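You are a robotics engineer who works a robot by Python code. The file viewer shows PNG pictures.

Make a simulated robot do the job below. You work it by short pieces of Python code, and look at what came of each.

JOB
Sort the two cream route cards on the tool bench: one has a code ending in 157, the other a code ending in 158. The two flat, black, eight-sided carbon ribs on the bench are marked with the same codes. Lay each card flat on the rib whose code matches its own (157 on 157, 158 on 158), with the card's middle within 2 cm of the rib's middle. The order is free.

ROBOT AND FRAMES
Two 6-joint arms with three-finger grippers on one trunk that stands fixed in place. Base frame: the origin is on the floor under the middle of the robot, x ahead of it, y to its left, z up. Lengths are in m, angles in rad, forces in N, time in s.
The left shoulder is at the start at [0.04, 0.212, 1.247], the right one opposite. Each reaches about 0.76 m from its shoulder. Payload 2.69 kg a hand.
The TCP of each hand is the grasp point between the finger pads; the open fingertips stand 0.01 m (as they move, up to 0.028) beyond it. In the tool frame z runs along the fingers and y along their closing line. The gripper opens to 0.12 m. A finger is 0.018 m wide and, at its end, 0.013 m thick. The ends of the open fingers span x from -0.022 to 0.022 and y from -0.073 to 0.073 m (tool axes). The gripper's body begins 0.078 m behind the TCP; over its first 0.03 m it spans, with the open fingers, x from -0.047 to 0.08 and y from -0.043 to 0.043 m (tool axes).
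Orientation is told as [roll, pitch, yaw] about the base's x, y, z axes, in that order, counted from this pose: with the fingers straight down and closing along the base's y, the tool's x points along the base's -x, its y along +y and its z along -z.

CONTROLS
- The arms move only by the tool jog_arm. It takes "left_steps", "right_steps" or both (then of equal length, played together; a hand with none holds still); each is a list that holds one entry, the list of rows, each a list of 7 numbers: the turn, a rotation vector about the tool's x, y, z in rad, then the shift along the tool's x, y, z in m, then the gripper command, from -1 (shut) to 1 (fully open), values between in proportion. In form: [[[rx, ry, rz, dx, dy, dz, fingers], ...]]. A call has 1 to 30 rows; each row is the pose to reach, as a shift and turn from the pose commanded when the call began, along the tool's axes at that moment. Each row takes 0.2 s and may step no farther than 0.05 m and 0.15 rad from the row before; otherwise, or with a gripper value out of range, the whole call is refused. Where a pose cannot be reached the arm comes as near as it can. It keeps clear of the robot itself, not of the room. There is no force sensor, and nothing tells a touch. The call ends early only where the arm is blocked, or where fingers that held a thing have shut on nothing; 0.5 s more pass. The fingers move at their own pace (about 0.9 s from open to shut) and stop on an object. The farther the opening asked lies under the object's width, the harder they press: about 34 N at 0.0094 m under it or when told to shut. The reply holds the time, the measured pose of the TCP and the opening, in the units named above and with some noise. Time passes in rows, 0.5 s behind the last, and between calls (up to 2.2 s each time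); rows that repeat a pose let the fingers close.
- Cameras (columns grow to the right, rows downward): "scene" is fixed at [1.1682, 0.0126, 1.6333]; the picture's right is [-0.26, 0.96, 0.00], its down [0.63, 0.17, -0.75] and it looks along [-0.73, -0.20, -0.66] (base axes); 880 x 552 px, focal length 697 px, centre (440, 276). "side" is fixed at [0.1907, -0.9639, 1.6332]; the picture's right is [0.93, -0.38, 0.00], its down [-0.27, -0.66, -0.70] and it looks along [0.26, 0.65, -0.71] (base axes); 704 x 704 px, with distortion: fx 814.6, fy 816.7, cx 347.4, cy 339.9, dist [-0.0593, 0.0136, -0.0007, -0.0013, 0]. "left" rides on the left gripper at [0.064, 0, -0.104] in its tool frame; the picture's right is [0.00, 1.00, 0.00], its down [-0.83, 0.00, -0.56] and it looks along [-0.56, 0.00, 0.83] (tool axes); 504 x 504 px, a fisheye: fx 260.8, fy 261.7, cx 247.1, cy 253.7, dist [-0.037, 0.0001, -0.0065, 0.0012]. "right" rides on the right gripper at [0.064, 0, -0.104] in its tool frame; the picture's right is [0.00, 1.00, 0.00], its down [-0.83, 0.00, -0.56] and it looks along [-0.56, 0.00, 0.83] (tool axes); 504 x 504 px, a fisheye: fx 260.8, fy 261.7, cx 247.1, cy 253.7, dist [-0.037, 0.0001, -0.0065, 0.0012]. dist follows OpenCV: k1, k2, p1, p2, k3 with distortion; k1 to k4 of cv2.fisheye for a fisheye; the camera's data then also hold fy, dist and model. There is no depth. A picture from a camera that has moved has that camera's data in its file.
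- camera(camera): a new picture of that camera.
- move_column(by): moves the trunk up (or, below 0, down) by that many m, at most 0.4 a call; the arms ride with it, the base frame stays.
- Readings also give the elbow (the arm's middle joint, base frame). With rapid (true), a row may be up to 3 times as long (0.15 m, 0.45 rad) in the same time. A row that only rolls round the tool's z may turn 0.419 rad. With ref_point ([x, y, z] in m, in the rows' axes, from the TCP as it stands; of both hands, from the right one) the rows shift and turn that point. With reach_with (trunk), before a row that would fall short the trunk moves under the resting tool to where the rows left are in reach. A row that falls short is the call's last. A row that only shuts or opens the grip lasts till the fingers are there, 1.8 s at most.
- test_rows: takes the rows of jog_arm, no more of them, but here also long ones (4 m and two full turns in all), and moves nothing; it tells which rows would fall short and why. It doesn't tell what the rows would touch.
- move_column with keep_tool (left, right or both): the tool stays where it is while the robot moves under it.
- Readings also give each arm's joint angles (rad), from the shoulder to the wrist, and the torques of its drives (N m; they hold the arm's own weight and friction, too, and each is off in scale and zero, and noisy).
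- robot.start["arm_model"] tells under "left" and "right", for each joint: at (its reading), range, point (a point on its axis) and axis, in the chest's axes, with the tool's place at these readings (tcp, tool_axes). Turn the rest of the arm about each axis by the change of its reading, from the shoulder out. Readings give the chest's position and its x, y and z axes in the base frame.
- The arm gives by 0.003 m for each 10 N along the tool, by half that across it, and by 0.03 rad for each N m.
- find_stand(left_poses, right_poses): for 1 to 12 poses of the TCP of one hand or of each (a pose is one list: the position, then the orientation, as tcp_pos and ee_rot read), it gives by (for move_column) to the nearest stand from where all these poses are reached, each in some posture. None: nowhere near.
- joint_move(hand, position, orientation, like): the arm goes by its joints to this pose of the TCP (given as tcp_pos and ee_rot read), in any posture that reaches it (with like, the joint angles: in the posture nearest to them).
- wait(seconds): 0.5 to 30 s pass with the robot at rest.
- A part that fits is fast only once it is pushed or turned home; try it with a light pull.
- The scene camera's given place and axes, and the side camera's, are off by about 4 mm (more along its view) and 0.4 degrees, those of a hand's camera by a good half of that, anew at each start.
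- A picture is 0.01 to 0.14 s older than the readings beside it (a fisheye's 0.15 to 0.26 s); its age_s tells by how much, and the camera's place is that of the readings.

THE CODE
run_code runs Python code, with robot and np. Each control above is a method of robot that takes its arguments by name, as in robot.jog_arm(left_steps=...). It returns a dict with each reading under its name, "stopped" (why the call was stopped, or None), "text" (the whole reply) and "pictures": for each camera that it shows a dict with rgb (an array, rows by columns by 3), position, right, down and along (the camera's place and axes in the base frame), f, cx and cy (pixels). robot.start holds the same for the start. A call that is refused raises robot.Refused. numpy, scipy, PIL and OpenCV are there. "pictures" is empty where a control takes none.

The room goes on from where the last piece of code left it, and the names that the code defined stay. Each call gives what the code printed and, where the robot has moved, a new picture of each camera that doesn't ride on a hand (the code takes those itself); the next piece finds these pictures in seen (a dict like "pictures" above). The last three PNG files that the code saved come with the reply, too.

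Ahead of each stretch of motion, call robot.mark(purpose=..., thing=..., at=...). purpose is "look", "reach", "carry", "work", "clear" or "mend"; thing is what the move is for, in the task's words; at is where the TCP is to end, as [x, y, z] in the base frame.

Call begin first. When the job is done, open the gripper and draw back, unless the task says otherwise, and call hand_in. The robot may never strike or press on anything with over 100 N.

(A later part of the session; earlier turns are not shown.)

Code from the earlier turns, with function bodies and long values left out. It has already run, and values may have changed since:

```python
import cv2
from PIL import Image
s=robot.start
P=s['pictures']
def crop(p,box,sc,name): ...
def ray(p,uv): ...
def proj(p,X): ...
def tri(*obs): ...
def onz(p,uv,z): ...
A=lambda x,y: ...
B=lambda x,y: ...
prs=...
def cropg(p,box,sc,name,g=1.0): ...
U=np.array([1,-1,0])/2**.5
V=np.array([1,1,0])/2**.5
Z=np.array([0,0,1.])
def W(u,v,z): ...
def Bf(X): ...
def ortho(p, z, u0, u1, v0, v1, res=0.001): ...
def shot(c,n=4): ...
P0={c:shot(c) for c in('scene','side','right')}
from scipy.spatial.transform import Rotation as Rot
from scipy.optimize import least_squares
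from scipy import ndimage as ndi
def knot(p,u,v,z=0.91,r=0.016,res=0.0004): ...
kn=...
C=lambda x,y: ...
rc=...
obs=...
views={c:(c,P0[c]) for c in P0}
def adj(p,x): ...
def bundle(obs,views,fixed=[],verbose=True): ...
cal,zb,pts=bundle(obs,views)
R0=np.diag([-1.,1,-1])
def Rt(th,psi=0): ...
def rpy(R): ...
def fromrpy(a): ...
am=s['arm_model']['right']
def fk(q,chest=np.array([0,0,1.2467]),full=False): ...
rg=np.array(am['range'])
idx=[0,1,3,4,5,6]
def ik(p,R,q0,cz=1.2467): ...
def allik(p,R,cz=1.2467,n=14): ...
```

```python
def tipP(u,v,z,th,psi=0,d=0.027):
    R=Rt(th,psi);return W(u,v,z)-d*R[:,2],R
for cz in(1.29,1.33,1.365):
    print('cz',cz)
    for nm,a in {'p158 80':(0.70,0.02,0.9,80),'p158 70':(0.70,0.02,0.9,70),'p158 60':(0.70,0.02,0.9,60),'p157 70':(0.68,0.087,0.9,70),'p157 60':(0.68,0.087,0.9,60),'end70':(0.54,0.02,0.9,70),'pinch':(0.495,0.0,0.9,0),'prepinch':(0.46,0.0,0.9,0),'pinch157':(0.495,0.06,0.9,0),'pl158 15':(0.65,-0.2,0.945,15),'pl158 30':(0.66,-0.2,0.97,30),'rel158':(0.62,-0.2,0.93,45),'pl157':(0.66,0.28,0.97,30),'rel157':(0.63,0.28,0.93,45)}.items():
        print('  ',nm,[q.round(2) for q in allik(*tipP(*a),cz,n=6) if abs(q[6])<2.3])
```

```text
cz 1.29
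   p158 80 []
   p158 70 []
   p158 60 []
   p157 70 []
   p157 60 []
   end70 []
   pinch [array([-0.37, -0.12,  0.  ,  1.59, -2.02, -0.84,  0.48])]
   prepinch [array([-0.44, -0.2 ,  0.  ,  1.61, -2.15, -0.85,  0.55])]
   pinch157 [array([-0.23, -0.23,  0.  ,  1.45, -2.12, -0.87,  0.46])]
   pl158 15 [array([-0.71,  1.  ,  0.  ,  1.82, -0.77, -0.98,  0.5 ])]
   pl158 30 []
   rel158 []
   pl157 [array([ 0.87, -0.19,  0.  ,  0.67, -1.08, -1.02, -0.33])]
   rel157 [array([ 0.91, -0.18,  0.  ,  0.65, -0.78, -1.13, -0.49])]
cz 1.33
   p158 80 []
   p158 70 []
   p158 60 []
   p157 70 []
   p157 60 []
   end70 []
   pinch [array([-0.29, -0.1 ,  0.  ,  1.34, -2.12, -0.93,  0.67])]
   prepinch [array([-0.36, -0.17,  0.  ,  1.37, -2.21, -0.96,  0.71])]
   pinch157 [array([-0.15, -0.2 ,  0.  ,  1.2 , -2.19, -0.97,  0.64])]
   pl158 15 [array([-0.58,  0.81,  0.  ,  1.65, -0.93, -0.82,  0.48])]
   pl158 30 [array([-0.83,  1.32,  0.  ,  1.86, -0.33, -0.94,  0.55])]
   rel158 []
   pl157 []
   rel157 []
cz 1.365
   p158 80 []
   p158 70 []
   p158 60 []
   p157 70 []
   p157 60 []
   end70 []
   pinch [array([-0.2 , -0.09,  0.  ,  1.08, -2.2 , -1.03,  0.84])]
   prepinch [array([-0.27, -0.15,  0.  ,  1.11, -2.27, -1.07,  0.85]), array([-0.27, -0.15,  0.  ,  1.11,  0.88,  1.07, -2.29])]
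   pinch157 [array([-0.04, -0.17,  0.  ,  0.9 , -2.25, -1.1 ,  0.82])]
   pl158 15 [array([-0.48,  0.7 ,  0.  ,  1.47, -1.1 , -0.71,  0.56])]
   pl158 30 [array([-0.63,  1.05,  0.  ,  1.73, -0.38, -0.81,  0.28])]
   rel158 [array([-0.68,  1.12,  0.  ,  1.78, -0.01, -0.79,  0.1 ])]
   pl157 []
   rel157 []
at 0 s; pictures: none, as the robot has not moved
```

```python
_p,_R,_js=fk(np.zeros(7),np.zeros(3),True);print(_p,_R,_js)
SH=_js[1];EL=_js[3]-SH;FA=_js[5]-_js[3];LT=np.linalg.norm(_p-_js[5])
AX=[]
for i in range(7):
    q=np.zeros(7);q[i]=0.1;AX.append(np.round(Rot.from_matrix(fk(q)[1]@_R.T).as_rotvec()*10))
print(AX)
rr=lambda i,a:Rot.from_rotvec(AX[i]*a).as_matrix()
_q3=np.linspace(0.25,2.513,400);_d=np.array([np.linalg.norm(EL+rr(3,a)@FA) for a in _q3]);print(_d[[0,10,20,-1]])
wrap=lambda a:(a+np.pi)%(2*np.pi)-np.pi
def aik(p,R,cz,lim=True):
    w=p-LT*R[:,2]-SH-np.array([0,0,cz]);d=np.linalg.norm(w);out=[]
    if d>_d[0] or d<_d[-1]: return out
    q3=np.interp(-d,-_d,_q3);e=EL+rr(3,q3)@FA
    sn=w[1]/(rr(1,np.pi/2)@e)[1]
    if abs(sn)>1: return out
    for q1 in(np.arcsin(sn),np.pi-np.arcsin(sn)):
        f=rr(1,q1)@e;q0=wrap(np.arctan2(w[2],w[0])-np.arctan2(f[2],f[0]))*(-AX[0][1])
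        M=(rr(0,q0)@rr(1,q1)@rr(3,q3)).T@R@_R.T
        a,b,c=Rot.from_matrix(M).as_euler('ZYZ')
        for (a,b,c) in((a,b,c),(a+np.pi,-b,c+np.pi)):
            q=np.array([q0,q1,0,q3,wrap(a*AX[4][2]),b*AX[5][1],wrap(c*AX[6][2])])
            if not lim or ((q>=rg[:,0]-1e-9)&(q<=rg[:,1]+1e-9)).all(): out.append(q)
    return out
print(aik(np.array(s['right_tcp_pos']),R0,1.2467,False))
for cz in(1.247,1.29,1.33):
    print('cz',cz)
    for nm,a in {'p158 90':(0.70,0.02,0.9,90),'p158 75':(0.70,0.02,0.9,75),'p158 60':(0.70,0.02,0.9,60),'p157 90':(0.68,0.087,0.9,90),'p157 75':(0.68,0.087,0.9,75),'end90':(0.54,0.02,0.9,90),'end75':(0.54,0.02,0.9,75),'pinch':(0.495,0.0,0.9,0),'pl158 15':(0.65,-0.2,0.945,15),'pl158 30':(0.66,-0.2,0.97,30),'rel158':(0.62,-0.2,0.93,45),'pl157':(0.66,0.28,0.97,30),'rel157':(0.63,0.28,0.93,45)}.items():
        print('  ',nm,[q.round(2).tolist() for q in aik(*tipP(*a),cz,False) if q[5]<0])
```

```text
[ 0.0397 -0.2119 -0.7523] [[-1.     -0.      0.0001]
 [-0.      1.     -0.0001]
 [-0.0001 -0.0001 -1.    ]] [[ 0.0398 -0.1472  0.0001]
 [ 0.0398 -0.2119  0.0001]
 [ 0.0397 -0.2119 -0.0879]
 [ 0.0675 -0.2119 -0.293 ]
 [ 0.0397 -0.2119 -0.3695]
 [ 0.0397 -0.2119 -0.5319]
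 [ 0.0397 -0.2119 -0.5869]]
[array([ 0., -1.,  0.]), array([-1., -0., -0.]), array([ 0., -0., -0.]), array([ 0., -1.,  0.]), array([ 0., -0., -1.]), array([-0., -1.,  0.]), array([ 0., -0., -1.])]
[0.5349 0.5343 0.5334 0.2233]
[array([ 0.7427,  0.8799,  0.    ,  2.1305,  1.5029, -2.5362,  0.8027]), array([ 0.7427,  0.8799,  0.    ,  2.1305, -1.6387,  2.5362, -2.3389]), array([-0.1749,  2.2617,  0.    ,  2.1305,  2.0957, -1.0695,  0.4854]), array([-0.1749,  2.2617,  0.    ,  2.1305, -1.0459,  1.0695, -2.6562])]
cz 1.247
   p158 90 []
   p158 75 [[0.8, 0.53, 0.0, 1.03, 0.25, -1.65, -1.09], [-1.3, 2.61, 0.0, 1.03, 2.75, -0.56, -1.01]]
   p158 60 [[0.54, 0.53, 0.0, 1.41, 0.16, -1.55, -0.94], [-1.21, 2.61, 0.0, 1.41, 1.42, -0.3, 0.32]]
   p157 90 []
   p157 75 [[0.88, 0.37, 0.0, 0.97, 0.1, -1.65, -1.03], [-1.34, 2.77, 0.0, 0.97, 2.81, -0.6, -0.9]]
   end90 [[0.49, 0.55, 0.0, 1.66, 0.58, -2.14, -0.73], [-1.03, 2.59, 0.0, 1.66, 2.5, -0.46, -0.68]]
   end75 [[0.33, 0.5, 0.0, 1.95, 0.36, -2.07, -0.7], [-1.0, 2.64, 0.0, 1.95, 1.24, -0.37, 0.63]]
   pinch [[-0.42, -0.14, 0.0, 1.81, -1.9, -0.77, 0.27], [-1.97, 3.28, 0.0, 1.81, 1.04, -1.98, 2.08]]
   pl158 15 [[-0.97, 1.37, 0.0, 1.98, -0.61, -1.25, 0.76], [-1.31, 1.77, 0.0, 1.98, -0.46, -1.49, 1.17]]
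   pl158 30 []
   rel158 []
   pl157 [[0.86, -0.2, 0.0, 0.87, -1.0, -1.12, -0.52], [-1.49, 3.35, 0.0, 0.87, 1.6, -0.8, 0.62]]
   rel157 [[0.9, -0.19, 0.0, 0.85, -0.74, -1.27, -0.62], [-1.47, 3.33, 0.0, 0.85, 1.99, -0.67, 0.3]]
cz 1.29
   p158 90 []
   p158 75 [[0.77, 0.51, 0.0, 0.91, 0.24, -1.5, -1.1], [-1.45, 2.64, 0.0, 0.91, 2.88, -0.52, -1.09]]
   p158 60 [[0.5, 0.49, 0.0, 1.3, 0.13, -1.41, -0.93], [-1.36, 2.65, 0.0, 1.3, 1.32, -0.24, 0.48]]
   p157 90 []
   p157 75 [[0.85, 0.35, 0.0, 0.85, 0.1, -1.5, -1.02], [-1.49, 2.79, 0.0, 0.85, 2.89, -0.58, -0.94]]
   end90 [[0.42, 0.51, 0.0, 1.59, 0.52, -2.01, -0.78], [-1.18, 2.63, 0.0, 1.59, 2.6, -0.37, -0.76]]
   end75 [[0.25, 0.46, 0.0, 1.87, 0.29, -1.92, -0.73], [-1.15, 2.68, 0.0, 1.87, 1.0, -0.32, 0.9]]
   pinch [[-0.37, -0.12, 0.0, 1.59, -2.02, -0.84, 0.48], [-2.1, 3.26, 0.0, 1.59, 0.98, -1.95, 1.98]]
   pl158 15 [[-0.71, 1.0, 0.0, 1.82, -0.77, -0.98, 0.5], [-1.69, 2.14, 0.0, 1.82, -0.23, -1.63, 1.6]]
   pl158 30 []
   rel158 []
   pl157 [[0.87, -0.19, 0.0, 0.67, -1.08, -1.02, -0.33], [-1.66, 3.33, 0.0, 0.67, 1.6, -0.81, 0.57]]
   rel157 [[0.9, -0.18, 0.0, 0.65, -0.78, -1.13, -0.49], [-1.64, 3.32, 0.0, 0.65, 1.98, -0.7, 0.27]]
cz 1.33
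   p158 90 []
   p158 75 [[0.77, 0.48, 0.0, 0.75, 0.22, -1.34, -1.12], [-1.62, 2.67, 0.0, 0.75, 3.03, -0.53, -1.17]]
   p158 60 [[0.48, 0.46, 0.0, 1.17, 0.1, -1.27, -0.93], [-1.51, 2.68, 0.0, 1.17, 1.29, -0.19, 0.56]]
   p157 90 []
   p157 75 [[0.86, 0.33, 0.0, 0.66, 0.08, -1.33, -1.03], [-1.65, 2.81, 0.0, 0.66, 2.99, -0.6, -0.99]]
   end90 [[0.38, 0.48, 0.0, 1.49, 0.47, -1.88, -0.82], [-1.33, 2.66, 0.0, 1.49, 2.77, -0.32, -0.9]]
   end75 [[0.2, 0.42, 0.0, 1.77, 0.24, -1.78, -0.76], [-1.3, 2.72, 0.0, 1.77, 0.79, -0.29, 1.14]]
   pinch [[-0.29, -0.1, 0.0, 1.34, -2.12, -0.93, 0.67], [-2.24, 3.24, 0.0, 1.34, 0.93, -1.89, 1.88]]
   pl158 15 [[-0.58, 0.81, 0.0, 1.65, -0.93, -0.82, 0.48], [-1.9, 2.33, 0.0, 1.65, -0.06, -1.62, 1.8]]
   pl158 30 [[-0.83, 1.33, 0.0, 1.86, -0.33, -0.94, 0.55], [-1.28, 1.82, 0.0, 1.86, -0.32, -1.13, 1.19]]
   rel158 []
   pl157 []
   rel157 []
at 0 s; pictures: none, as the robot has not moved
```

```python
Q={c:adj(P0[c],cal[c]) for c in P0}
a1=lambda x,y:(125+x/9-.5,190+y/9-.5); b1=lambda x,y:(255+x/5-.5,515+y/5-.5)
a2=lambda x,y:(195+x/6-.5,360+y/6-.5); b2=lambda x,y:(410+x/7-.5,240+y/7-.5)
for nm,a,b in [('158 top far -v',a1(232,375),b1(965,545)),('158 far end -v',a1(70,462),b1(1112,678)),('158 far end +v',a1(105,545),b1(1163,538)),('158 near end +v',a1(1215,203),b1(152,153)),('158 near end -v',a1(1163,122),b1(85,278)),('158 text',a1(635,215),b1(543,487)),('158 sh far +v',a1(330,555),b1(1043,322)),('158 sh far -v',a1(215,318),b1(888,735)),
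  ('157 text',a2(621,277),b2(635,378)),('157 far end -v',a2(60,580),b2(1290,553)),('157 far end +v',a2(105,685),b2(1317,463)),('157 near end +v',a2(1180,207),b2(123,135)),('157 near end -v',a2(1127,121),b2(75,226)),('157 sh far -v',a2(180,393),b2(1070,595)),('157 sh near -v',a2(918,81),b2(203,353)),('157 sh far +v',a2(322,708),b2(1175,305)),('157 sh near +v',a2(1100,357),b2(335,84)),('157 top far -v',a2(212,483),b2(1135,440))]:
    X,e=tri((Q['scene'],a),(Q['side'],b));print(nm,Bf(X),round(e[0],4))
cz=1.357
p,R=tipP(0.70,0.015,0.975,72)
qh=[q for q in aik(p,R,cz) if q[5]<0][0];print(p,qh)
q0=np.array(s['right_joint angles'])
for t in np.linspace(0,1,9):
    pp,RR,js=fk(q0+(qh-q0)*t,np.array([0,0,cz]),True);print(Bf(pp),Bf(RR[:,2]),Bf(js[3]))
L=[tipP(*a) for a in[(0.70,0.015,0.9,72),(0.545,0.0,0.9,72),(0.46,0,0.9,0),(0.5,0,0.9,0),(0.66,-0.2,0.97,30),(0.62,-0.2,0.93,45)]]
print(robot.find_stand(right_poses=[list(p)+list(rpy(R)) for p,R in L])['text'])
Image.fromarray(np.vstack([ortho(Q[c],zb,0.48,0.9,-0.45,0.55) for c in('scene','side','right')])).save('c.png')
```

```text
158 top far -v [ 0.7718 -0.2061  0.9198] 0.0007
158 far end -v [ 0.8036 -0.2138  0.9063] 0.0001
158 far end +v [ 0.8039 -0.1843  0.9072] 0.0005
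158 near end +v [ 0.5932 -0.1844  0.9074] 0.0002
158 near end -v [ 0.5934 -0.2149  0.9079] 0.0001
158 text [ 0.694  -0.224   0.9161] 0.0002
158 sh far +v [ 0.7696 -0.1533  0.9127] 0.0007
158 sh far -v [ 0.7698 -0.2411  0.9093] 0.0007
157 text [0.6929 0.256  0.9158] 0.0001
157 far end -v [0.8171 0.2654 0.9084] 0.0005
157 far end +v [0.8167 0.2931 0.9073] 0.0001
157 near end +v [0.5788 0.2935 0.9088] 0.0001
157 near end -v [0.5782 0.2652 0.9077] 0.0007
157 sh far -v [0.7822 0.235  0.9116] 0.0008
157 sh near -v [0.6146 0.2347 0.9122] 0.0003
157 sh far +v [0.7821 0.3224 0.9112] 0.0007
157 sh near +v [0.6129 0.3227 0.911 ] 0.0006
157 top far -v [0.7843 0.2688 0.9221] 0.0002
[ 0.4997 -0.4785  1.0007] [ 0.6968  0.5253  0.      1.0529  0.2498 -1.5289 -1.0582]
[ 0.4664 -0.0388  1.2132] [-0.0004  0.0014 -1.    ] [ 0.3798 -0.238   1.5373]
[ 0.54   -0.043   1.2256] [ 0.1726  0.1394 -0.9751] [ 0.388  -0.2796  1.4899]
[ 0.6064 -0.06    1.23  ] [ 0.3259  0.2195 -0.9196] [ 0.3956 -0.3046  1.4338]
[ 0.6615 -0.083   1.2187] [ 0.4414  0.2401 -0.8646] [ 0.4031 -0.3108  1.3738]
[ 0.702  -0.1016  1.1886] [ 0.5063  0.2157 -0.8349] [ 0.4103 -0.2977  1.315 ]
[ 0.7256 -0.1053  1.1424] [ 0.5164  0.168  -0.8397] [ 0.4163 -0.2664  1.2626]
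[ 0.7314 -0.087   1.0884] [ 0.4759  0.1142 -0.872 ] [ 0.4199 -0.2196  1.2208]
[ 0.7195 -0.0454  1.0376] [ 0.399   0.0601 -0.915 ] [ 0.4191 -0.161   1.1928]
[0.6916 0.0149 1.0007] [ 0.309  -0.     -0.9511] [ 0.4121 -0.0956  1.1804]
by: None
at 0 s; pictures: scene, side, c.png
```

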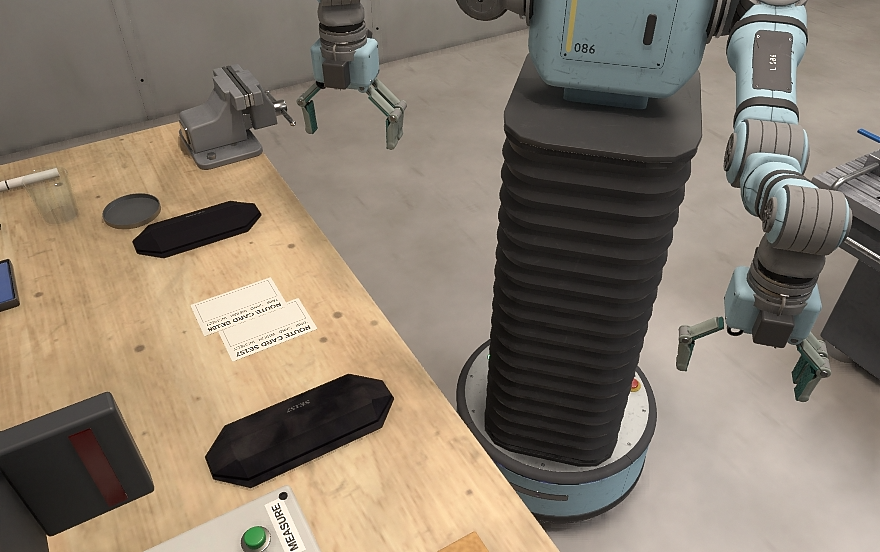

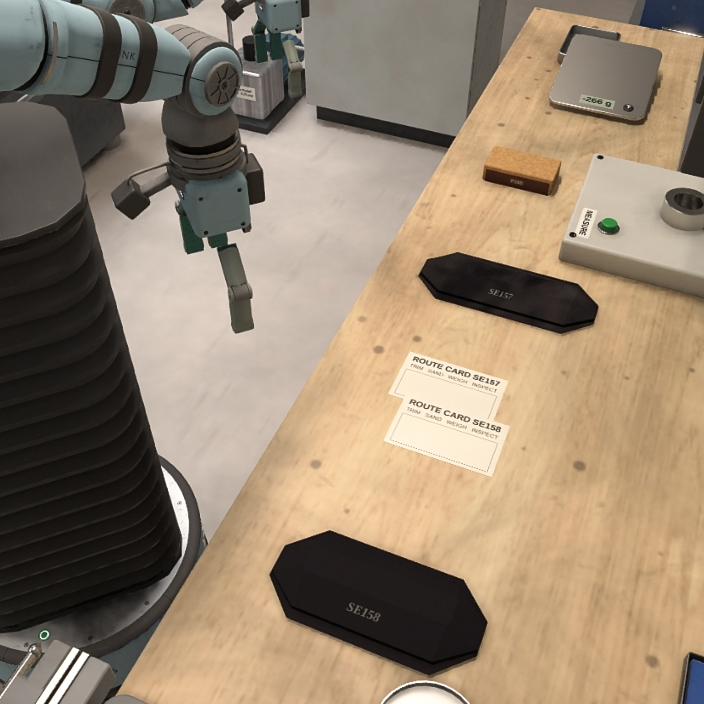

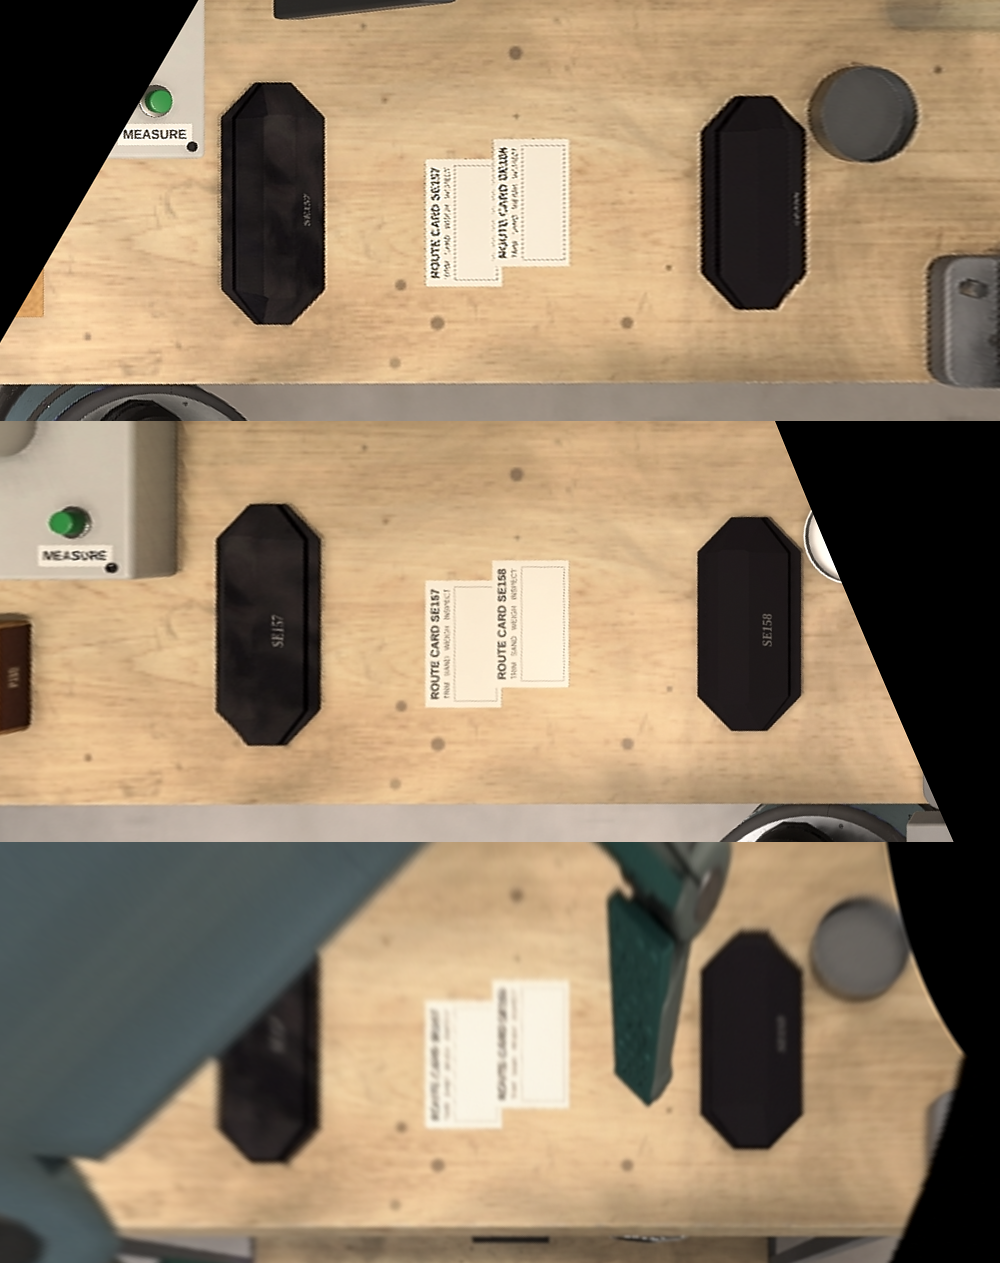

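```python
def fs(lst):
    L=[tipP(*a) for a in lst]
    return robot.find_stand(right_poses=[[float(x) for x in list(p)+list(rpy(R))] for p,R in L])['text']
for a in[(0.70,0.015,0.9,72),(0.545,0.0,0.9,72),(0.46,0,0.9,0),(0.5,0,0.9,0),(0.47,-0.05,0.9,0),(0.47,-0.1,0.9,0),(0.47,0.087,0.9,0),(0.5,0.087,0.9,0),(0.47,0,0.9,10),(0.66,-0.2,0.97,30),(0.62,-0.2,0.93,45),(0.66,0.28,0.97,30),(0.62,0.28,0.93,45)]:
    print(a,rpy(tipP(*a)[1]),fs([a]))
```

```text
(0.7, 0.015, 0.9, 72) [-0.3142  0.      0.7854] by: -0.1
(0.545, 0.0, 0.9, 72) [-0.3142  0.      0.7854] by: 0.0
(0.46, 0, 0.9, 0) [-1.5708  0.      0.7854] by: None
(0.5, 0, 0.9, 0) [-1.5708  0.      0.7854] by: None
(0.47, -0.05, 0.9, 0) [-1.5708  0.      0.7854] by: 0.0
(0.47, -0.1, 0.9, 0) [-1.5708  0.      0.7854] by: 0.0
(0.47, 0.087, 0.9, 0) [-1.5708  0.      0.7854] by: None
(0.5, 0.087, 0.9, 0) [-1.5708  0.      0.7854] by: None
(0.47, 0, 0.9, 10) [-1.3963  0.      0.7854] by: None
(0.66, -0.2, 0.97, 30) [-1.0472  0.      0.7854] by: 0.1
(0.62, -0.2, 0.93, 45) [-0.7854  0.      0.7854] by: 0.1
(0.66, 0.28, 0.97, 30) [-1.0472  0.      0.7854] by: -0.1
(0.62, 0.28, 0.93, 45) [-0.7854  0.      0.7854] by: -0.1
at 0 s; pictures: scene, side
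```

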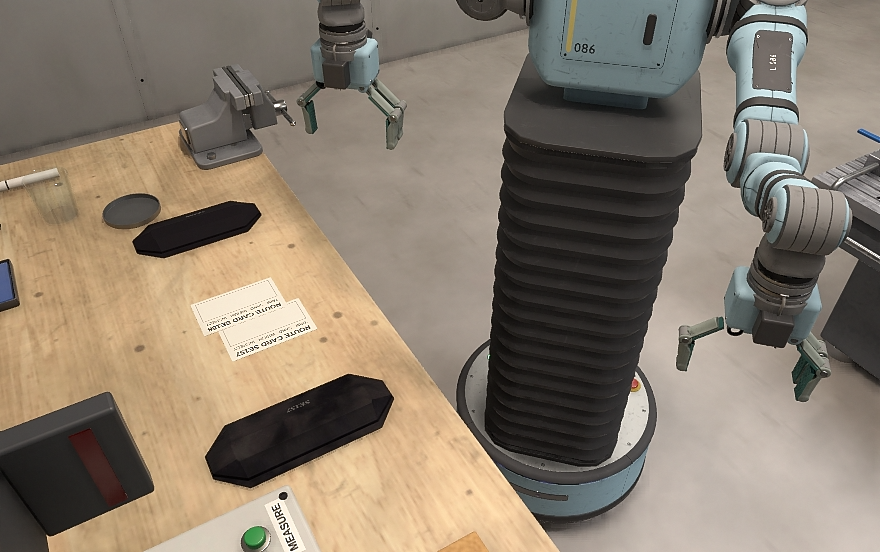

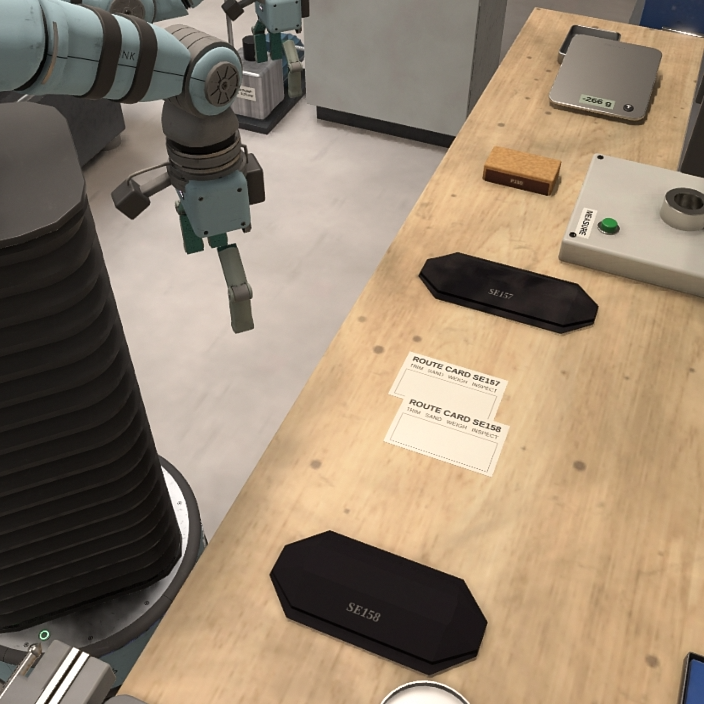

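```python
cur=[np.array(s['right_tcp_pos']),fromrpy(s['right_ee_rot'])]
def rows(poses,base=None):
    p0,Rb=base or cur
    return [[[float(x) for x in np.r_[Rot.from_matrix(Rb.T@R).as_rotvec(),Rb.T@(p-p0),g]] for p,R,g in poses]]
for a in[(0.70,0.015,0.975,72),(0.70,0.015,0.9,72),(0.70,0.015,0.9,65),(0.46,-0.08,0.9,0),(0.46,-0.06,0.9,0),(0.66,0.28,0.97,30),(0.62,0.28,0.93,45)]:
    print(a,robot.test_rows(right_steps=rows([(*tipP(*a),1)]))['text'],'\n')
print(fs([(0.70,0.015,0.9,65),(0.545,-0.08,0.9,65),(0.46,-0.08,0.9,0),(0.66,-0.2,0.97,30),(0.62,-0.2,0.93,45)]))
print(fs([(0.545,-0.08,0.9,65),(0.46,-0.08,0.9,0),(0.66,-0.2,0.97,30),(0.62,-0.2,0.93,45)]))
```

```text
(0.7, 0.015, 0.975, 72) every row is in reach 

(0.7, 0.015, 0.9, 72) right hand would fall short: row 1 (row 1: joint 1, 2 at its end (1 is at the shoulder); short by 0.031 m and 0.087 rad; another posture of the arm reaches the last pose; with reach_with the robot looks for a place from which the rows are in reach) 

(0.7, 0.015, 0.9, 65) right hand would fall short: row 1 (row 1: joint 2 at its end (1 is at the shoulder); short by 0.032 m and 0.105 rad; another posture of the arm reaches the last pose; with reach_with the robot looks for a place from which the rows are in reach) 

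(0.46, -0.08, 0.9, 0) right hand would fall short: row 1 (row 1: joint 3 at its end (1 is at the shoulder); short by 0.157 m and 1.292 rad; another posture of the arm reaches the last pose; with reach_with the robot looks for a place from which the rows are in reach) 

(0.46, -0.06, 0.9, 0) right hand would fall short: row 1 (row 1: joint 2, 3 at its end (1 is at the shoulder); short by 0.153 m and 1.274 rad; another posture of the arm reaches the last pose; with reach_with the robot looks for a place from which the rows are in reach) 

(0.66, 0.28, 0.97, 30) right hand would fall short: row 1 (row 1: joint 2 at its end (1 is at the shoulder); short by 0.335 m and 1.117 rad; another posture of the arm reaches the last pose; with reach_with the robot looks for a place from which the rows are in reach) 

(0.62, 0.28, 0.93, 45) right hand would fall short: row 1 (row 1: joint 2 at its end (1 is at the shoulder); short by 0.33 m and 0.96 rad; another posture of the arm reaches the last pose; with reach_with the robot looks for a place from which the rows are in reach) 

by: 0.1
by: 0.1
at 0 s; pictures: scene, side
```

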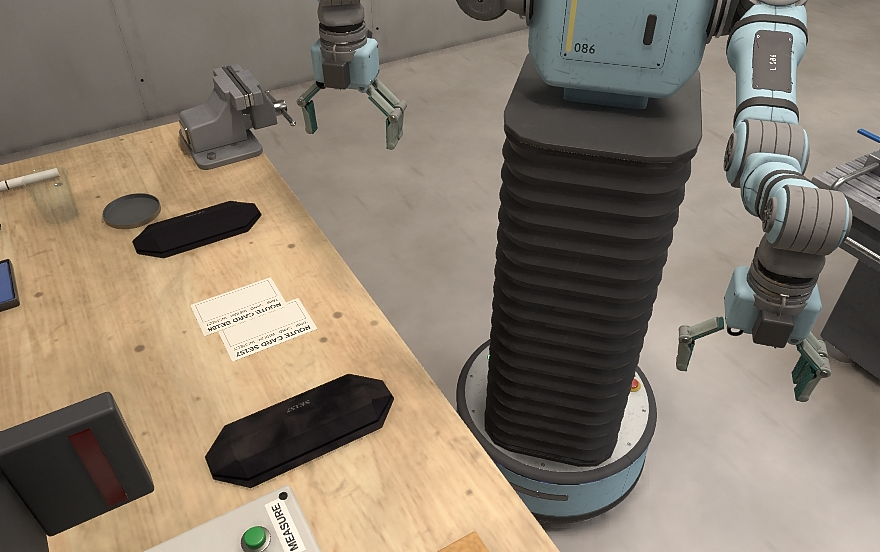

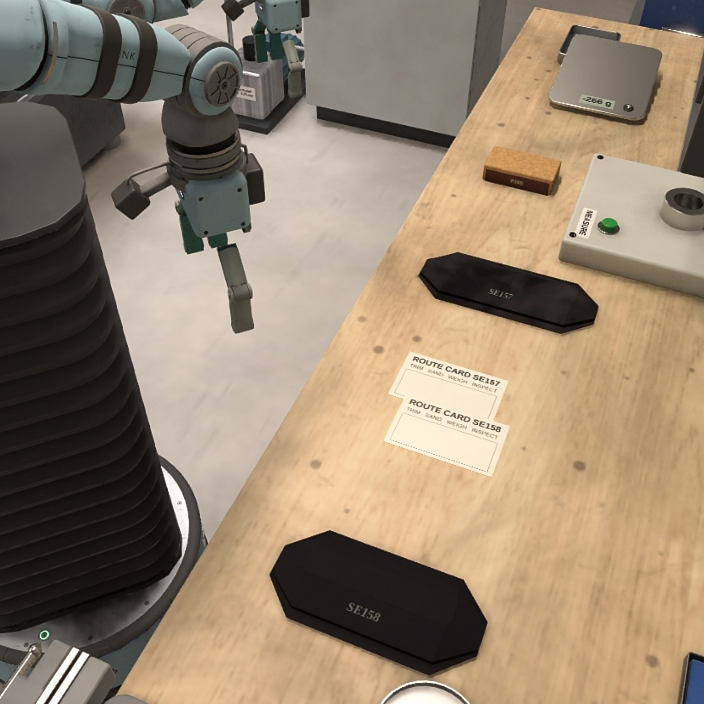

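```python
fl=lambda a:[float(x) for x in a]
def show(r):
    p=np.array(r['right_tcp_pos']);R=fromrpy(r['right_ee_rot'])
    print('t',r['t'],'stopped',r['stopped'],'tcp uvz',Bf(p),'cmd',Bf(cur[0]),'roterr',Rot.from_matrix(cur[1].T@R).as_rotvec(),'w',r['right_width'])
    print('  q',r['right_joint angles'],'tau',r['right_joint torques'],'chest',r['chest position'])
p,R=tipP(0.70,0.018,0.96,70)
qh=[q for q in aik(p,R,1.347) if q[5]<0][0]
robot.mark(purpose='reach',thing='route card 158',at=fl(tipP(0.70,0.018,0.905,70)[0]))
r=robot.move_column(by=0.1);print(r['text'])
r=robot.joint_move(hand='right',position=fl(p),orientation=fl(rpy(R)),like=fl(qh))
cur=[p,R];show(r);print(r['text'])
H1=shot('right',1);cropg(H1,(0,0,504,504),2,'a.png')
```

```text
t: 1.8
left_tcp_pos: [0.5524, 0.212, 1.1028]
left_ee_rot: [0.001, 0.0, 0.001]
left_width: 0.1199
left_joint angles: [1.168, 0.0, 0.0, 0.792, 0.0, -1.96, 0.002]
left_joint torques: [13.24, 1.34, 0.56, 3.87, 0.13, -0.16, -0.1]
left_elbow: [0.3188, 0.2099, 1.2577]
right_tcp_pos: [0.304, -0.3585, 1.2026]
right_ee_rot: [0.002, 0.0, 0.0]
right_width: 0.12
right_joint angles: [-0.18, 2.267, 0.0, 2.131, 2.1, -1.061, 0.483]
right_joint torques: [7.69, 7.97, -0.07, -2.5, 0.06, -0.04, -0.04]
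right_elbow: [0.0998, -0.4376, 1.5275]
trunk travel left (down, up): [-0.474, 0.024]
chest position: [0.0003, 0.0001, 1.3472]
chest axes: [[1.0, 0.0, -0.0005], [0.0, 1.0, 0.0002], [0.0005, -0.0002, 1.0]]
t 4.8 stopped None tcp uvz [0.6908 0.0185 0.9845] cmd [0.6908 0.018  0.9854] roterr [-0.0001 -0.0052  0.0002] w 0.12
  q [0.66, 0.515, 0.0, 1.093, 0.234, -1.499, -1.035] tau [13.12, 6.52, -0.06, 4.95, -0.19, 0.41, -0.02] chest [-0.0001, -0.0, 1.3472]
t: 4.8
left_tcp_pos: [0.5532, 0.212, 1.104]
left_ee_rot: [0.001, 0.0, 0.001]
left_width: 0.1199
left_joint angles: [1.169, 0.0, 0.0, 0.794, 0.0, -1.963, 0.002]
left_joint torques: [12.86, 1.71, 0.04, 3.59, 0.09, -0.12, -0.19]
left_elbow: [0.3188, 0.2099, 1.2577]
right_tcp_pos: [0.5015, -0.4754, 0.9845]
right_ee_rot: [-0.349, -0.005, 0.787]
right_width: 0.12
right_joint angles: [0.66, 0.515, 0.0, 1.093, 0.234, -1.499, -1.035]
right_joint torques: [13.12, 6.52, -0.06, 4.95, -0.19, 0.41, -0.02]
right_elbow: [0.2181, -0.356, 1.1639]
trunk travel left (down, up): [-0.474, 0.024]
chest position: [-0.0001, -0.0, 1.3472]
chest axes: [[1.0, 0.0, -0.0001], [0.0, 1.0, 0.0004], [0.0001, -0.0004, 1.0]]
at 5 s; pictures: scene, side, a.png
```

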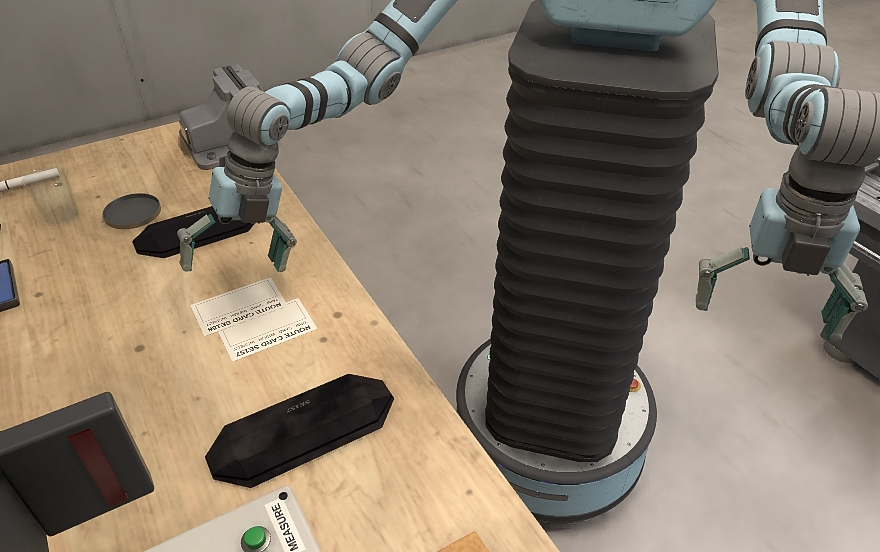

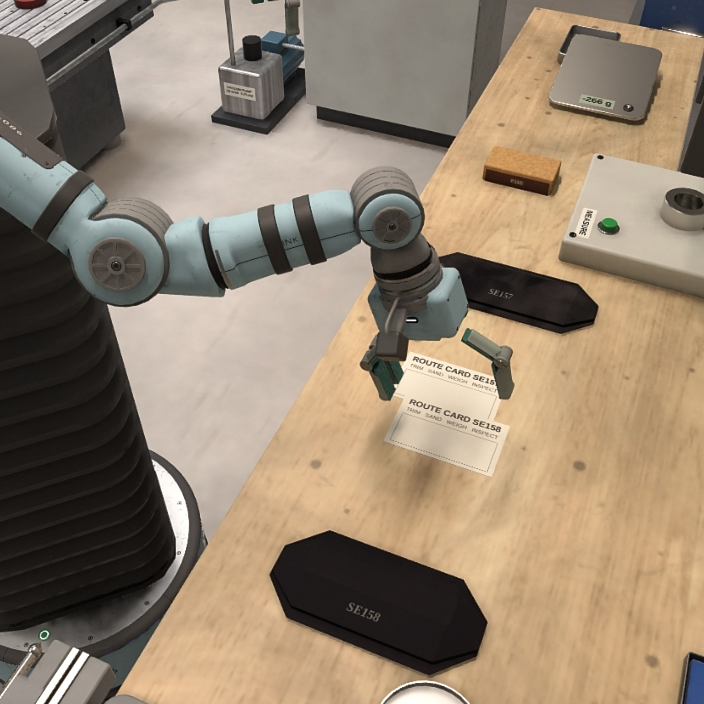

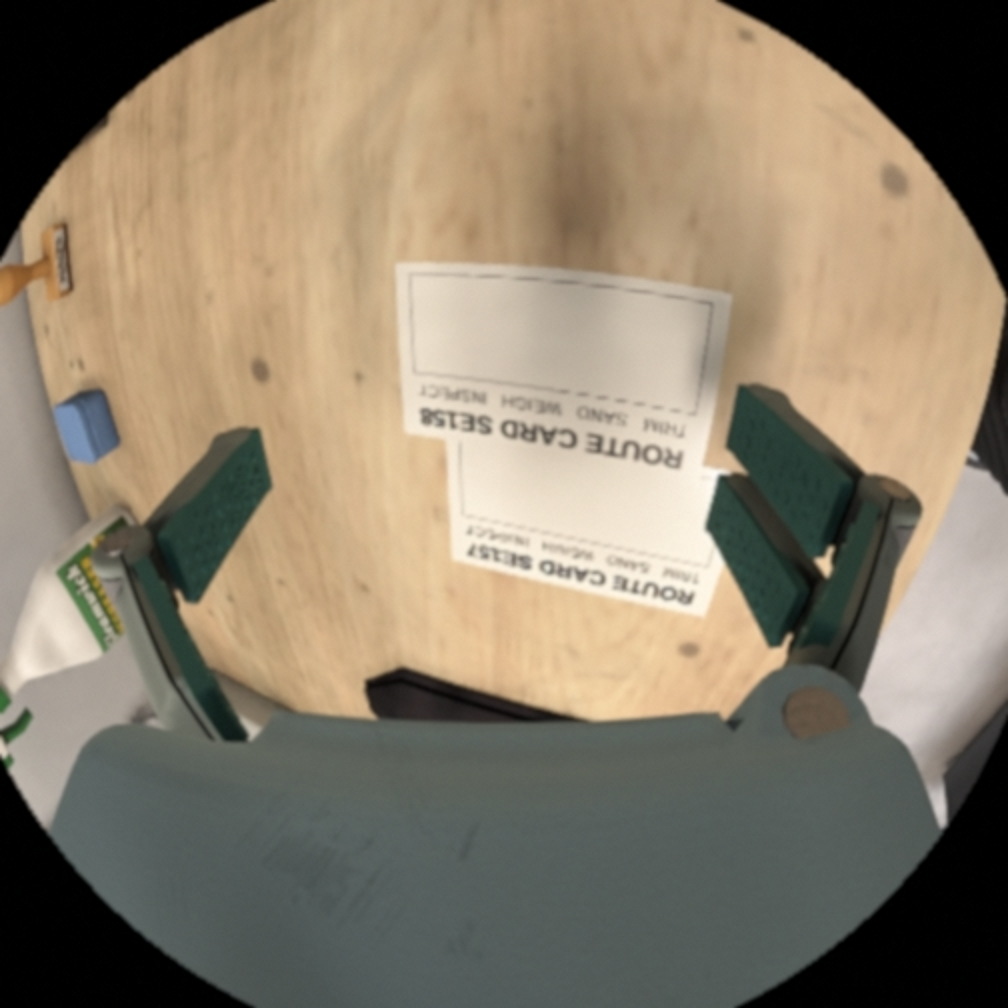

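```python
print({k:v for k,v in H1.items() if k!='rgb'})
D=lambda x,y:(x/2-.5,y/2-.5)
views['h1']=('right',H1)
obs=[o for o in obs if o[0]!='h1']
for k,uv in {'158 near -y':D(733,294),'158 far -y':D(395,262),'158 far +y':D(406,433),'157 near+y':D(704,617),'157 far+y':D(453,560)}.items(): obs.append(('h1',k,uv))
h=adj(H1,cal['right'])
for k in('k2','k4','k5','k6'):
    uv=knot(h,*pts[k],z=zb,r=0.008 if k=='k6' else 0.014);obs.append(('h1',k,uv));print(k,uv*2+1)
cal,zb,pts=bundle(obs,views)
h=adj(H1,cal['right'])
pm=np.array(r['right_tcp_pos']);Rm=fromrpy(r['right_ee_rot'])
print('cam in tool',Rm.T@(H1['position']-pm),Rm.T@(h['position']-pm))
for uv,y in[(D(259,428),-.06),(D(272,486),-.06),(D(740,385),.06),(D(726,446),.06),(D(720,476),.06),(D(706,528),.06)]:
    o,d=ray(h,uv);o=Rm.T@(o-pm);d=Rm.T@d;print(o+d*(y-o[1])/d[1])
```

```text
{'position': array([ 0.4311, -0.4965,  1.082 ]), 'right': array([-0.6677,  0.6617, -0.3413]), 'down': array([0.4499, 0.7238, 0.523 ]), 'along': array([ 0.5931,  0.1957, -0.781 ]), 'f': 260.8, 'cx': 247.1, 'cy': 253.7, 'fy': 261.7, 'dist': array([-0.037 ,  0.0001, -0.0065,  0.0012]), 'model': 'fisheye', 'age_s': 0.245}
k2 [689.7435 650.0313]
k4 [895.088  181.4325]
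k5 [260.1972 370.7529]
k6 [763.3072  23.3461]
z 0.9032987010993094 +- 0.002452067497717524 rms 2.093997203620124
[[-0.0056  0.0021  0.0074 -0.0037  0.0032  0.0054]
 [-0.0008  0.0027 -0.005  -0.0041  0.0029  0.0001]
 [-0.0023  0.0035  0.0005 -0.0033 -0.     -0.0013]]
{'157 far+y': array([0.7449, 0.1234]), '157 near -y': array([0.6187, 0.0478]), '157 near+y': array([0.6192, 0.1233]), '158 far +y': array([0.765 , 0.0567]), '158 far -y': array([ 0.7648, -0.0193]), '158 near -y': array([ 0.6387, -0.0191]), 'k1': array([0.582 , 0.1114]), 'k2': array([0.6197, 0.1475]), 'k3': array([0.5429, 0.154 ]), 'k4': array([ 0.5818, -0.077 ]), 'k5': array([0.8505, 0.0328]), 'k6': array([ 0.6358, -0.12  ]), 'k7': array([0.5691, 0.4602])}
cam in tool [ 0.0642 -0.0006 -0.1039] [ 0.061  -0.0029 -0.1054]
[ 0.0125 -0.06    0.0015]
[-0.004  -0.06    0.0015]
[0.021  0.06   0.0114]
[0.0029 0.06   0.0122]
[-0.0061  0.06    0.0115]
[-0.0241  0.06    0.0118]
at 5 s; pictures: none, as the robot has not moved
```

```python
Tc=dict(H1);Tc['position']=Rm.T@(H1['position']-pm)
for k in('right','down','along'): Tc[k]=Rm.T@H1[k]
print([Tc[k] for k in('position','right','down','along')])
pm0=np.array(s['right_tcp_pos']);Rm0=fromrpy(s['right_ee_rot'])
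print(Rm0.T@(P0['right']['position']-pm0),[Rm0.T@P0['right'][k] for k in('right','down','along')])
print(Bf(fk(r['right_joint angles'],np.array(r['chest position']))[0]),Bf(pm))
rc_=robot.camera(camera='right');print(rc_['text'])
fing=[(D(259,428),.0087,-.06),(D(272,486),-.0087,-.06),(D(740,385),.022,.06),(D(726,446),.0045,.06),(D(720,476),-.0045,.06),(D(706,528),-.022,.06)]
def bundle(obs,views,verbose=True):
    names=sorted({o[1] for o in obs});ci={'scene':0,'side':1,'right':2}
    hv=[k for k,(c,p) in views.items() if c=='right'];n0=19+2*len(names)
    x0=np.zeros(n0+6*len(hv)+4);x0[18]=0.90
    for i,n in enumerate(names):
        o=[o for o in obs if o[1]==n][0];x0[19+2*i:21+2*i]=Bf(onz(views[o[0]][1],o[2],0.91))[:2]
    def getQ(x):
        Q={k:adj(p,x[6*ci[c]:6*ci[c]+6]) for k,(c,p) in views.items()}
        for j,k in enumerate(hv): Q[k]=adj(Q[k],x[n0+6*j:n0+6*j+6])
        return Q
    def f(x):
        Q=getQ(x);r=[]
        for k,n,uv in obs:
            i=names.index(n);r+=list((proj(Q[k],W(*x[19+2*i:21+2*i],x[18]))[0]-uv)/(0.25 if n[0]=='k' else 0.6))
        T=adj(Tc,x[12:18]);T['position']=T['position']+x[-4:-1];r+=list(x[-4:]/0.001)
        for uv,a,b in fing: r+=list((proj(T,np.array([a,b,0.0105+x[-1]]))[0]-uv)/1.0)
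        for c,i in ci.items():
            r+=list(x[6*i:6*i+6]/(np.array([.003,.003,.005,.005,.005,.005])*(0.6 if c=='right' else 1)))
        for j in range(len(hv)): r+=list(x[n0+6*j:n0+6*j+6]/np.array([.001]*3+[.003]*3))
        return np.array(r)
    so=least_squares(f,x0,x_scale=0.001,loss='soft_l1',f_scale=2);x=so.x
    cov=np.linalg.inv(so.jac.T@so.jac)
    print('z',x[18],'+-',cov[18,18]**.5,'rms',np.sqrt(np.mean(so.fun**2)));print(x[:18].reshape(3,6));print(x[n0:])
    print([(o[0],o[1],so.fun[2*i:2*i+2]) for i,o in enumerate(obs) if np.abs(so.fun[2*i:2*i+2]).max()>2])
    pts={n:x[19+2*i:21+2*i] for i,n in enumerate(names)}
    if verbose: print(pts)
    return {c:x[6*i:6*i+6] for c,i in ci.items()},x[18],pts
cal,zb,pts=bundle(obs,views)
```

```text
[array([ 0.0642, -0.0006, -0.1039]), array([ 0.0044,  1.0001, -0.0007]), array([-0.8328,  0.0033, -0.5533]), array([-0.5534,  0.0031,  0.8329])]
[ 0.0617  0.0014 -0.1027] [array([0.0043, 1.    , 0.0003]), array([-0.8308,  0.0037, -0.5564]), array([-0.5564,  0.0021,  0.8309])]
[0.6905 0.0184 0.9854] [0.6908 0.0185 0.9845]
taken
z 0.8998663375947924 +- 0.0018956039374683601 rms 2.88123118077156
[[-0.0025  0.0048  0.0067 -0.0038  0.0035  0.0037]
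 [-0.001   0.0024 -0.0021 -0.0044  0.0021 -0.0021]
 [-0.0001  0.0026  0.003  -0.0034  0.002  -0.0023]]
[-0.0002 -0.0001 -0.001   0.0016  0.0013 -0.0016  0.      0.0007  0.0006
 -0.0056  0.0001  0.0003 -0.0004  0.0002  0.0005 -0.0005]
[('h1', 'k4', array([ 5.0441, -0.5496])), ('h1', 'k6', array([-27.2531,  18.5089]))]
{'157 far+y': array([0.743 , 0.1267]), '157 near -y': array([0.6167, 0.0504]), '157 near+y': array([0.617 , 0.1263]), '158 far +y': array([0.7633, 0.0598]), '158 far -y': array([ 0.7633, -0.0164]), '158 near -y': array([ 0.6371, -0.0166]), 'k1': array([0.5798, 0.1141]), 'k2': array([0.6175, 0.1506]), 'k3': array([0.5405, 0.1567]), 'k4': array([ 0.5801, -0.0749]), 'k5': array([0.849 , 0.0361]), 'k6': array([ 0.6345, -0.1175]), 'k7': array([0.5664, 0.4632])}
at 5 s; pictures: none, as the robot has not moved
```

```python
obs=[o for o in obs if not(o[0]=='h1' and o[1] in('k6',))]+[('h1','k6',D(746,36))]
cal,zb,pts=bundle(obs,views)
path=[(0.70,0.018,0.905,70),(0.545,-0.08,0.905,70),(0.52,-0.08,0.94,50),(0.45,-0.08,0.92,10),(0.45,-0.08,0.9,0),(0.5,-0.08,0.9,0),(0.5,-0.08,0.96,5),(0.66,-0.2,0.975,30),(0.62,-0.2,0.935,45),(0.58,-0.2,0.97,50)]
print(robot.test_rows(right_steps=rows([(*tipP(*a),1) for a in path]))['text'])
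for a in path: print(a,[q.round(2).tolist() for q in aik(*tipP(*a),1.347) if q[5]<0][:1])
```

```text
z 0.898606067792445 +- 0.0018322359900116497 rms 0.4742987065873391
[[-0.0023  0.0037  0.006  -0.0055  0.0034  0.0041]
 [ 0.0011  0.0034 -0.0031 -0.0045 -0.0002 -0.0006]
 [ 0.      0.0028  0.003  -0.0008  0.0018 -0.0021]]
[-0.0001 -0.0003 -0.0006  0.0012  0.0003 -0.0014  0.      0.0009  0.0002
 -0.0015  0.001   0.0005 -0.0006  0.0001  0.0005 -0.0005]
[]
{'157 far+y': array([0.7433, 0.126 ]), '157 near -y': array([0.6168, 0.0501]), '157 near+y': array([0.617 , 0.1259]), '158 far +y': array([0.7637, 0.0591]), '158 far -y': array([ 0.7637, -0.0173]), '158 near -y': array([ 0.6368, -0.0173]), 'k1': array([0.5799, 0.1138]), 'k2': array([0.6175, 0.1502]), 'k3': array([0.5405, 0.1564]), 'k4': array([ 0.5798, -0.0756]), 'k5': array([0.8495, 0.0352]), 'k6': array([ 0.6351, -0.1175]), 'k7': array([0.5663, 0.4632])}
right hand would fall short: row 10 (row 10: the arm can't take that pose from this posture; short by 0.046 m and 0.07 rad; the last pose is in reach with the trunk moved by -0.45 m; with reach_with the robot looks for a place from which the rows are in reach)
(0.7, 0.018, 0.905, 70) [[0.66, 0.47, 0.0, 0.89, 0.2, -1.29, -1.05]]
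(0.545, -0.08, 0.905, 70) [[-0.17, 0.8, 0.0, 1.92, 0.48, -1.46, -0.53]]
(0.52, -0.08, 0.94, 50) [[-0.41, 0.64, 0.0, 2.23, -0.06, -1.42, -0.4]]
(0.45, -0.08, 0.92, 10) [[-0.64, -0.03, 0.0, 1.74, -1.83, -0.79, 0.48]]
(0.45, -0.08, 0.9, 0) [[-0.5, -0.03, 0.0, 1.36, -2.18, -1.01, 0.88]]
(0.5, -0.08, 0.9, 0) [[-0.41, 0.06, 0.0, 1.32, -2.06, -0.96, 0.84]]
(0.5, -0.08, 0.96, 5) [[-0.57, 0.09, 0.0, 1.81, -1.69, -0.82, 0.38]]
(0.66, -0.2, 0.975, 30) [[-0.74, 1.2, 0.0, 1.82, -0.34, -0.89, 0.42]]
(0.62, -0.2, 0.935, 45) [[-0.82, 1.32, 0.0, 1.86, -0.02, -0.82, 0.35]]
(0.58, -0.2, 0.97, 50) []
at 5 s; pictures: scene, side
```

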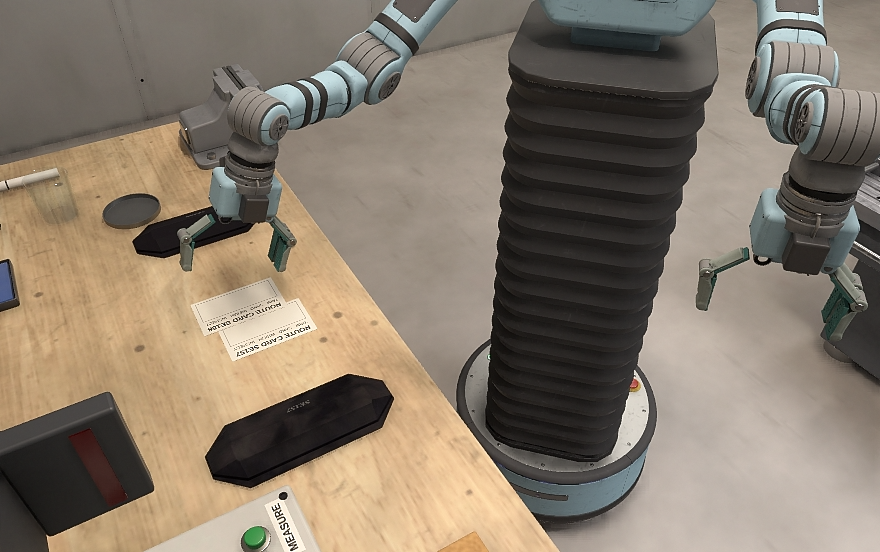

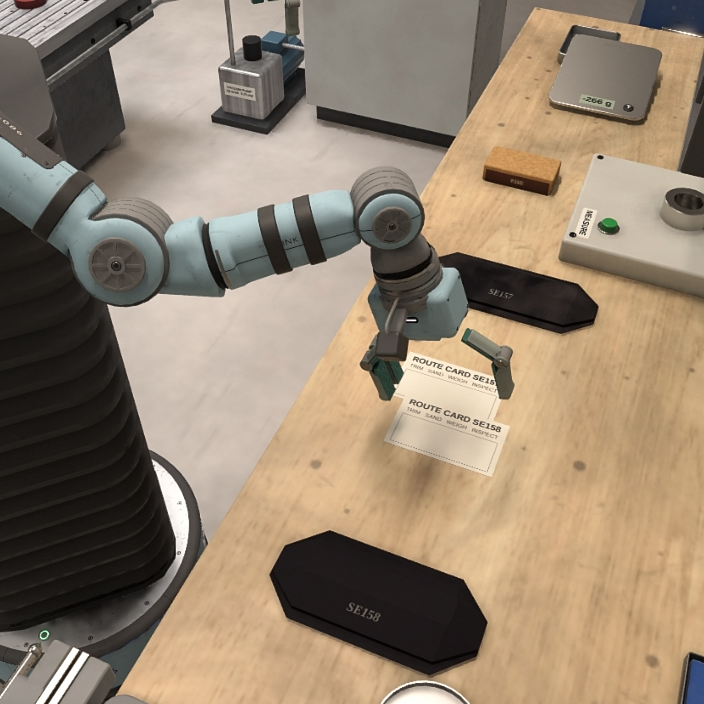

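```python
st=np.array([0.70,0.018,0.96,70,0,1.])  # tip u,v,z,pitch,yaw,grip
def play(S,test=False):
    global cur,st
    S=[np.array(a,float) for a in S]
    poses=[(*tipP(*a[:5]),a[5]) for a in S]
    if test: return robot.test_rows(right_steps=rows(poses))['text']
    r=robot.jog_arm(right_steps=rows(poses))
    cur=list(poses[-1][:2]);st=S[-1];show(r)
    if r['stopped']: print(r['text'])
    return r
def seg(a,b,n,g=None,ease=True):
    a=np.array(a,float);b=np.array(b,float);out=[]
    for i in range(1,n+1):
        t=i/n
        if ease: t=0.5*t+0.5*(t*t*(3-2*t))
        x=a+(b-a)*t;x[5]=b[5] if g is None else g;out.append(x)
    return out
robot.mark(purpose='reach',thing='route card 158',at=fl(tipP(0.71,0.011,0.901,74)[0]))
r=play(seg(st,[0.71,0.011,0.910,74,0,-1],7))
print(r['text'],list(r['pictures']))
H2=shot('right',1);cropg(H2,(0,0,504,504),2,'a.png')
```

```text
t 6.6 stopped None tcp uvz [0.7025 0.011  0.9357] cmd [0.7026 0.011  0.936 ] roterr [-0.0023 -0.0004 -0.0015] w 0.0
  q [0.801, 0.487, 0.0, 0.653, 0.22, -1.264, -1.15] tau [13.85, 5.07, -0.1, 5.06, -0.28, 0.32, 0.03] chest [0.0, 0.0002, 1.3472]
t: 6.6
left_tcp_pos: [0.5533, 0.2123, 1.1039]
left_ee_rot: [0.001, 0.0, 0.001]
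left_width: 0.1199
left_joint angles: [1.169, 0.0, 0.0, 0.794, 0.0, -1.963, 0.002]
left_joint torques: [13.0, 0.71, 0.25, 3.5, -0.02, -0.01, -0.1]
left_elbow: [0.3188, 0.2099, 1.2577]
right_tcp_pos: [0.5045, -0.489, 0.9357]
right_ee_rot: [-0.277, 0.0, 0.787]
right_width: 0.0
right_joint angles: [0.801, 0.487, 0.0, 0.653, 0.22, -1.264, -1.15]
right_joint torques: [13.85, 5.07, -0.1, 5.06, -0.28, 0.32, 0.03]
right_elbow: [0.2457, -0.3468, 1.1868]
right joints allow a turn about the tool's z of: [4.014, -1.745]
trunk travel left (down, up): [-0.474, 0.024]
chest position: [0.0, 0.0002, 1.3472]
chest axes: [[1.0, 0.0, -0.0002], [0.0, 1.0, 0.0002], [0.0002, -0.0002, 1.0]] []
at 7 s; pictures: scene, side, a.png
```

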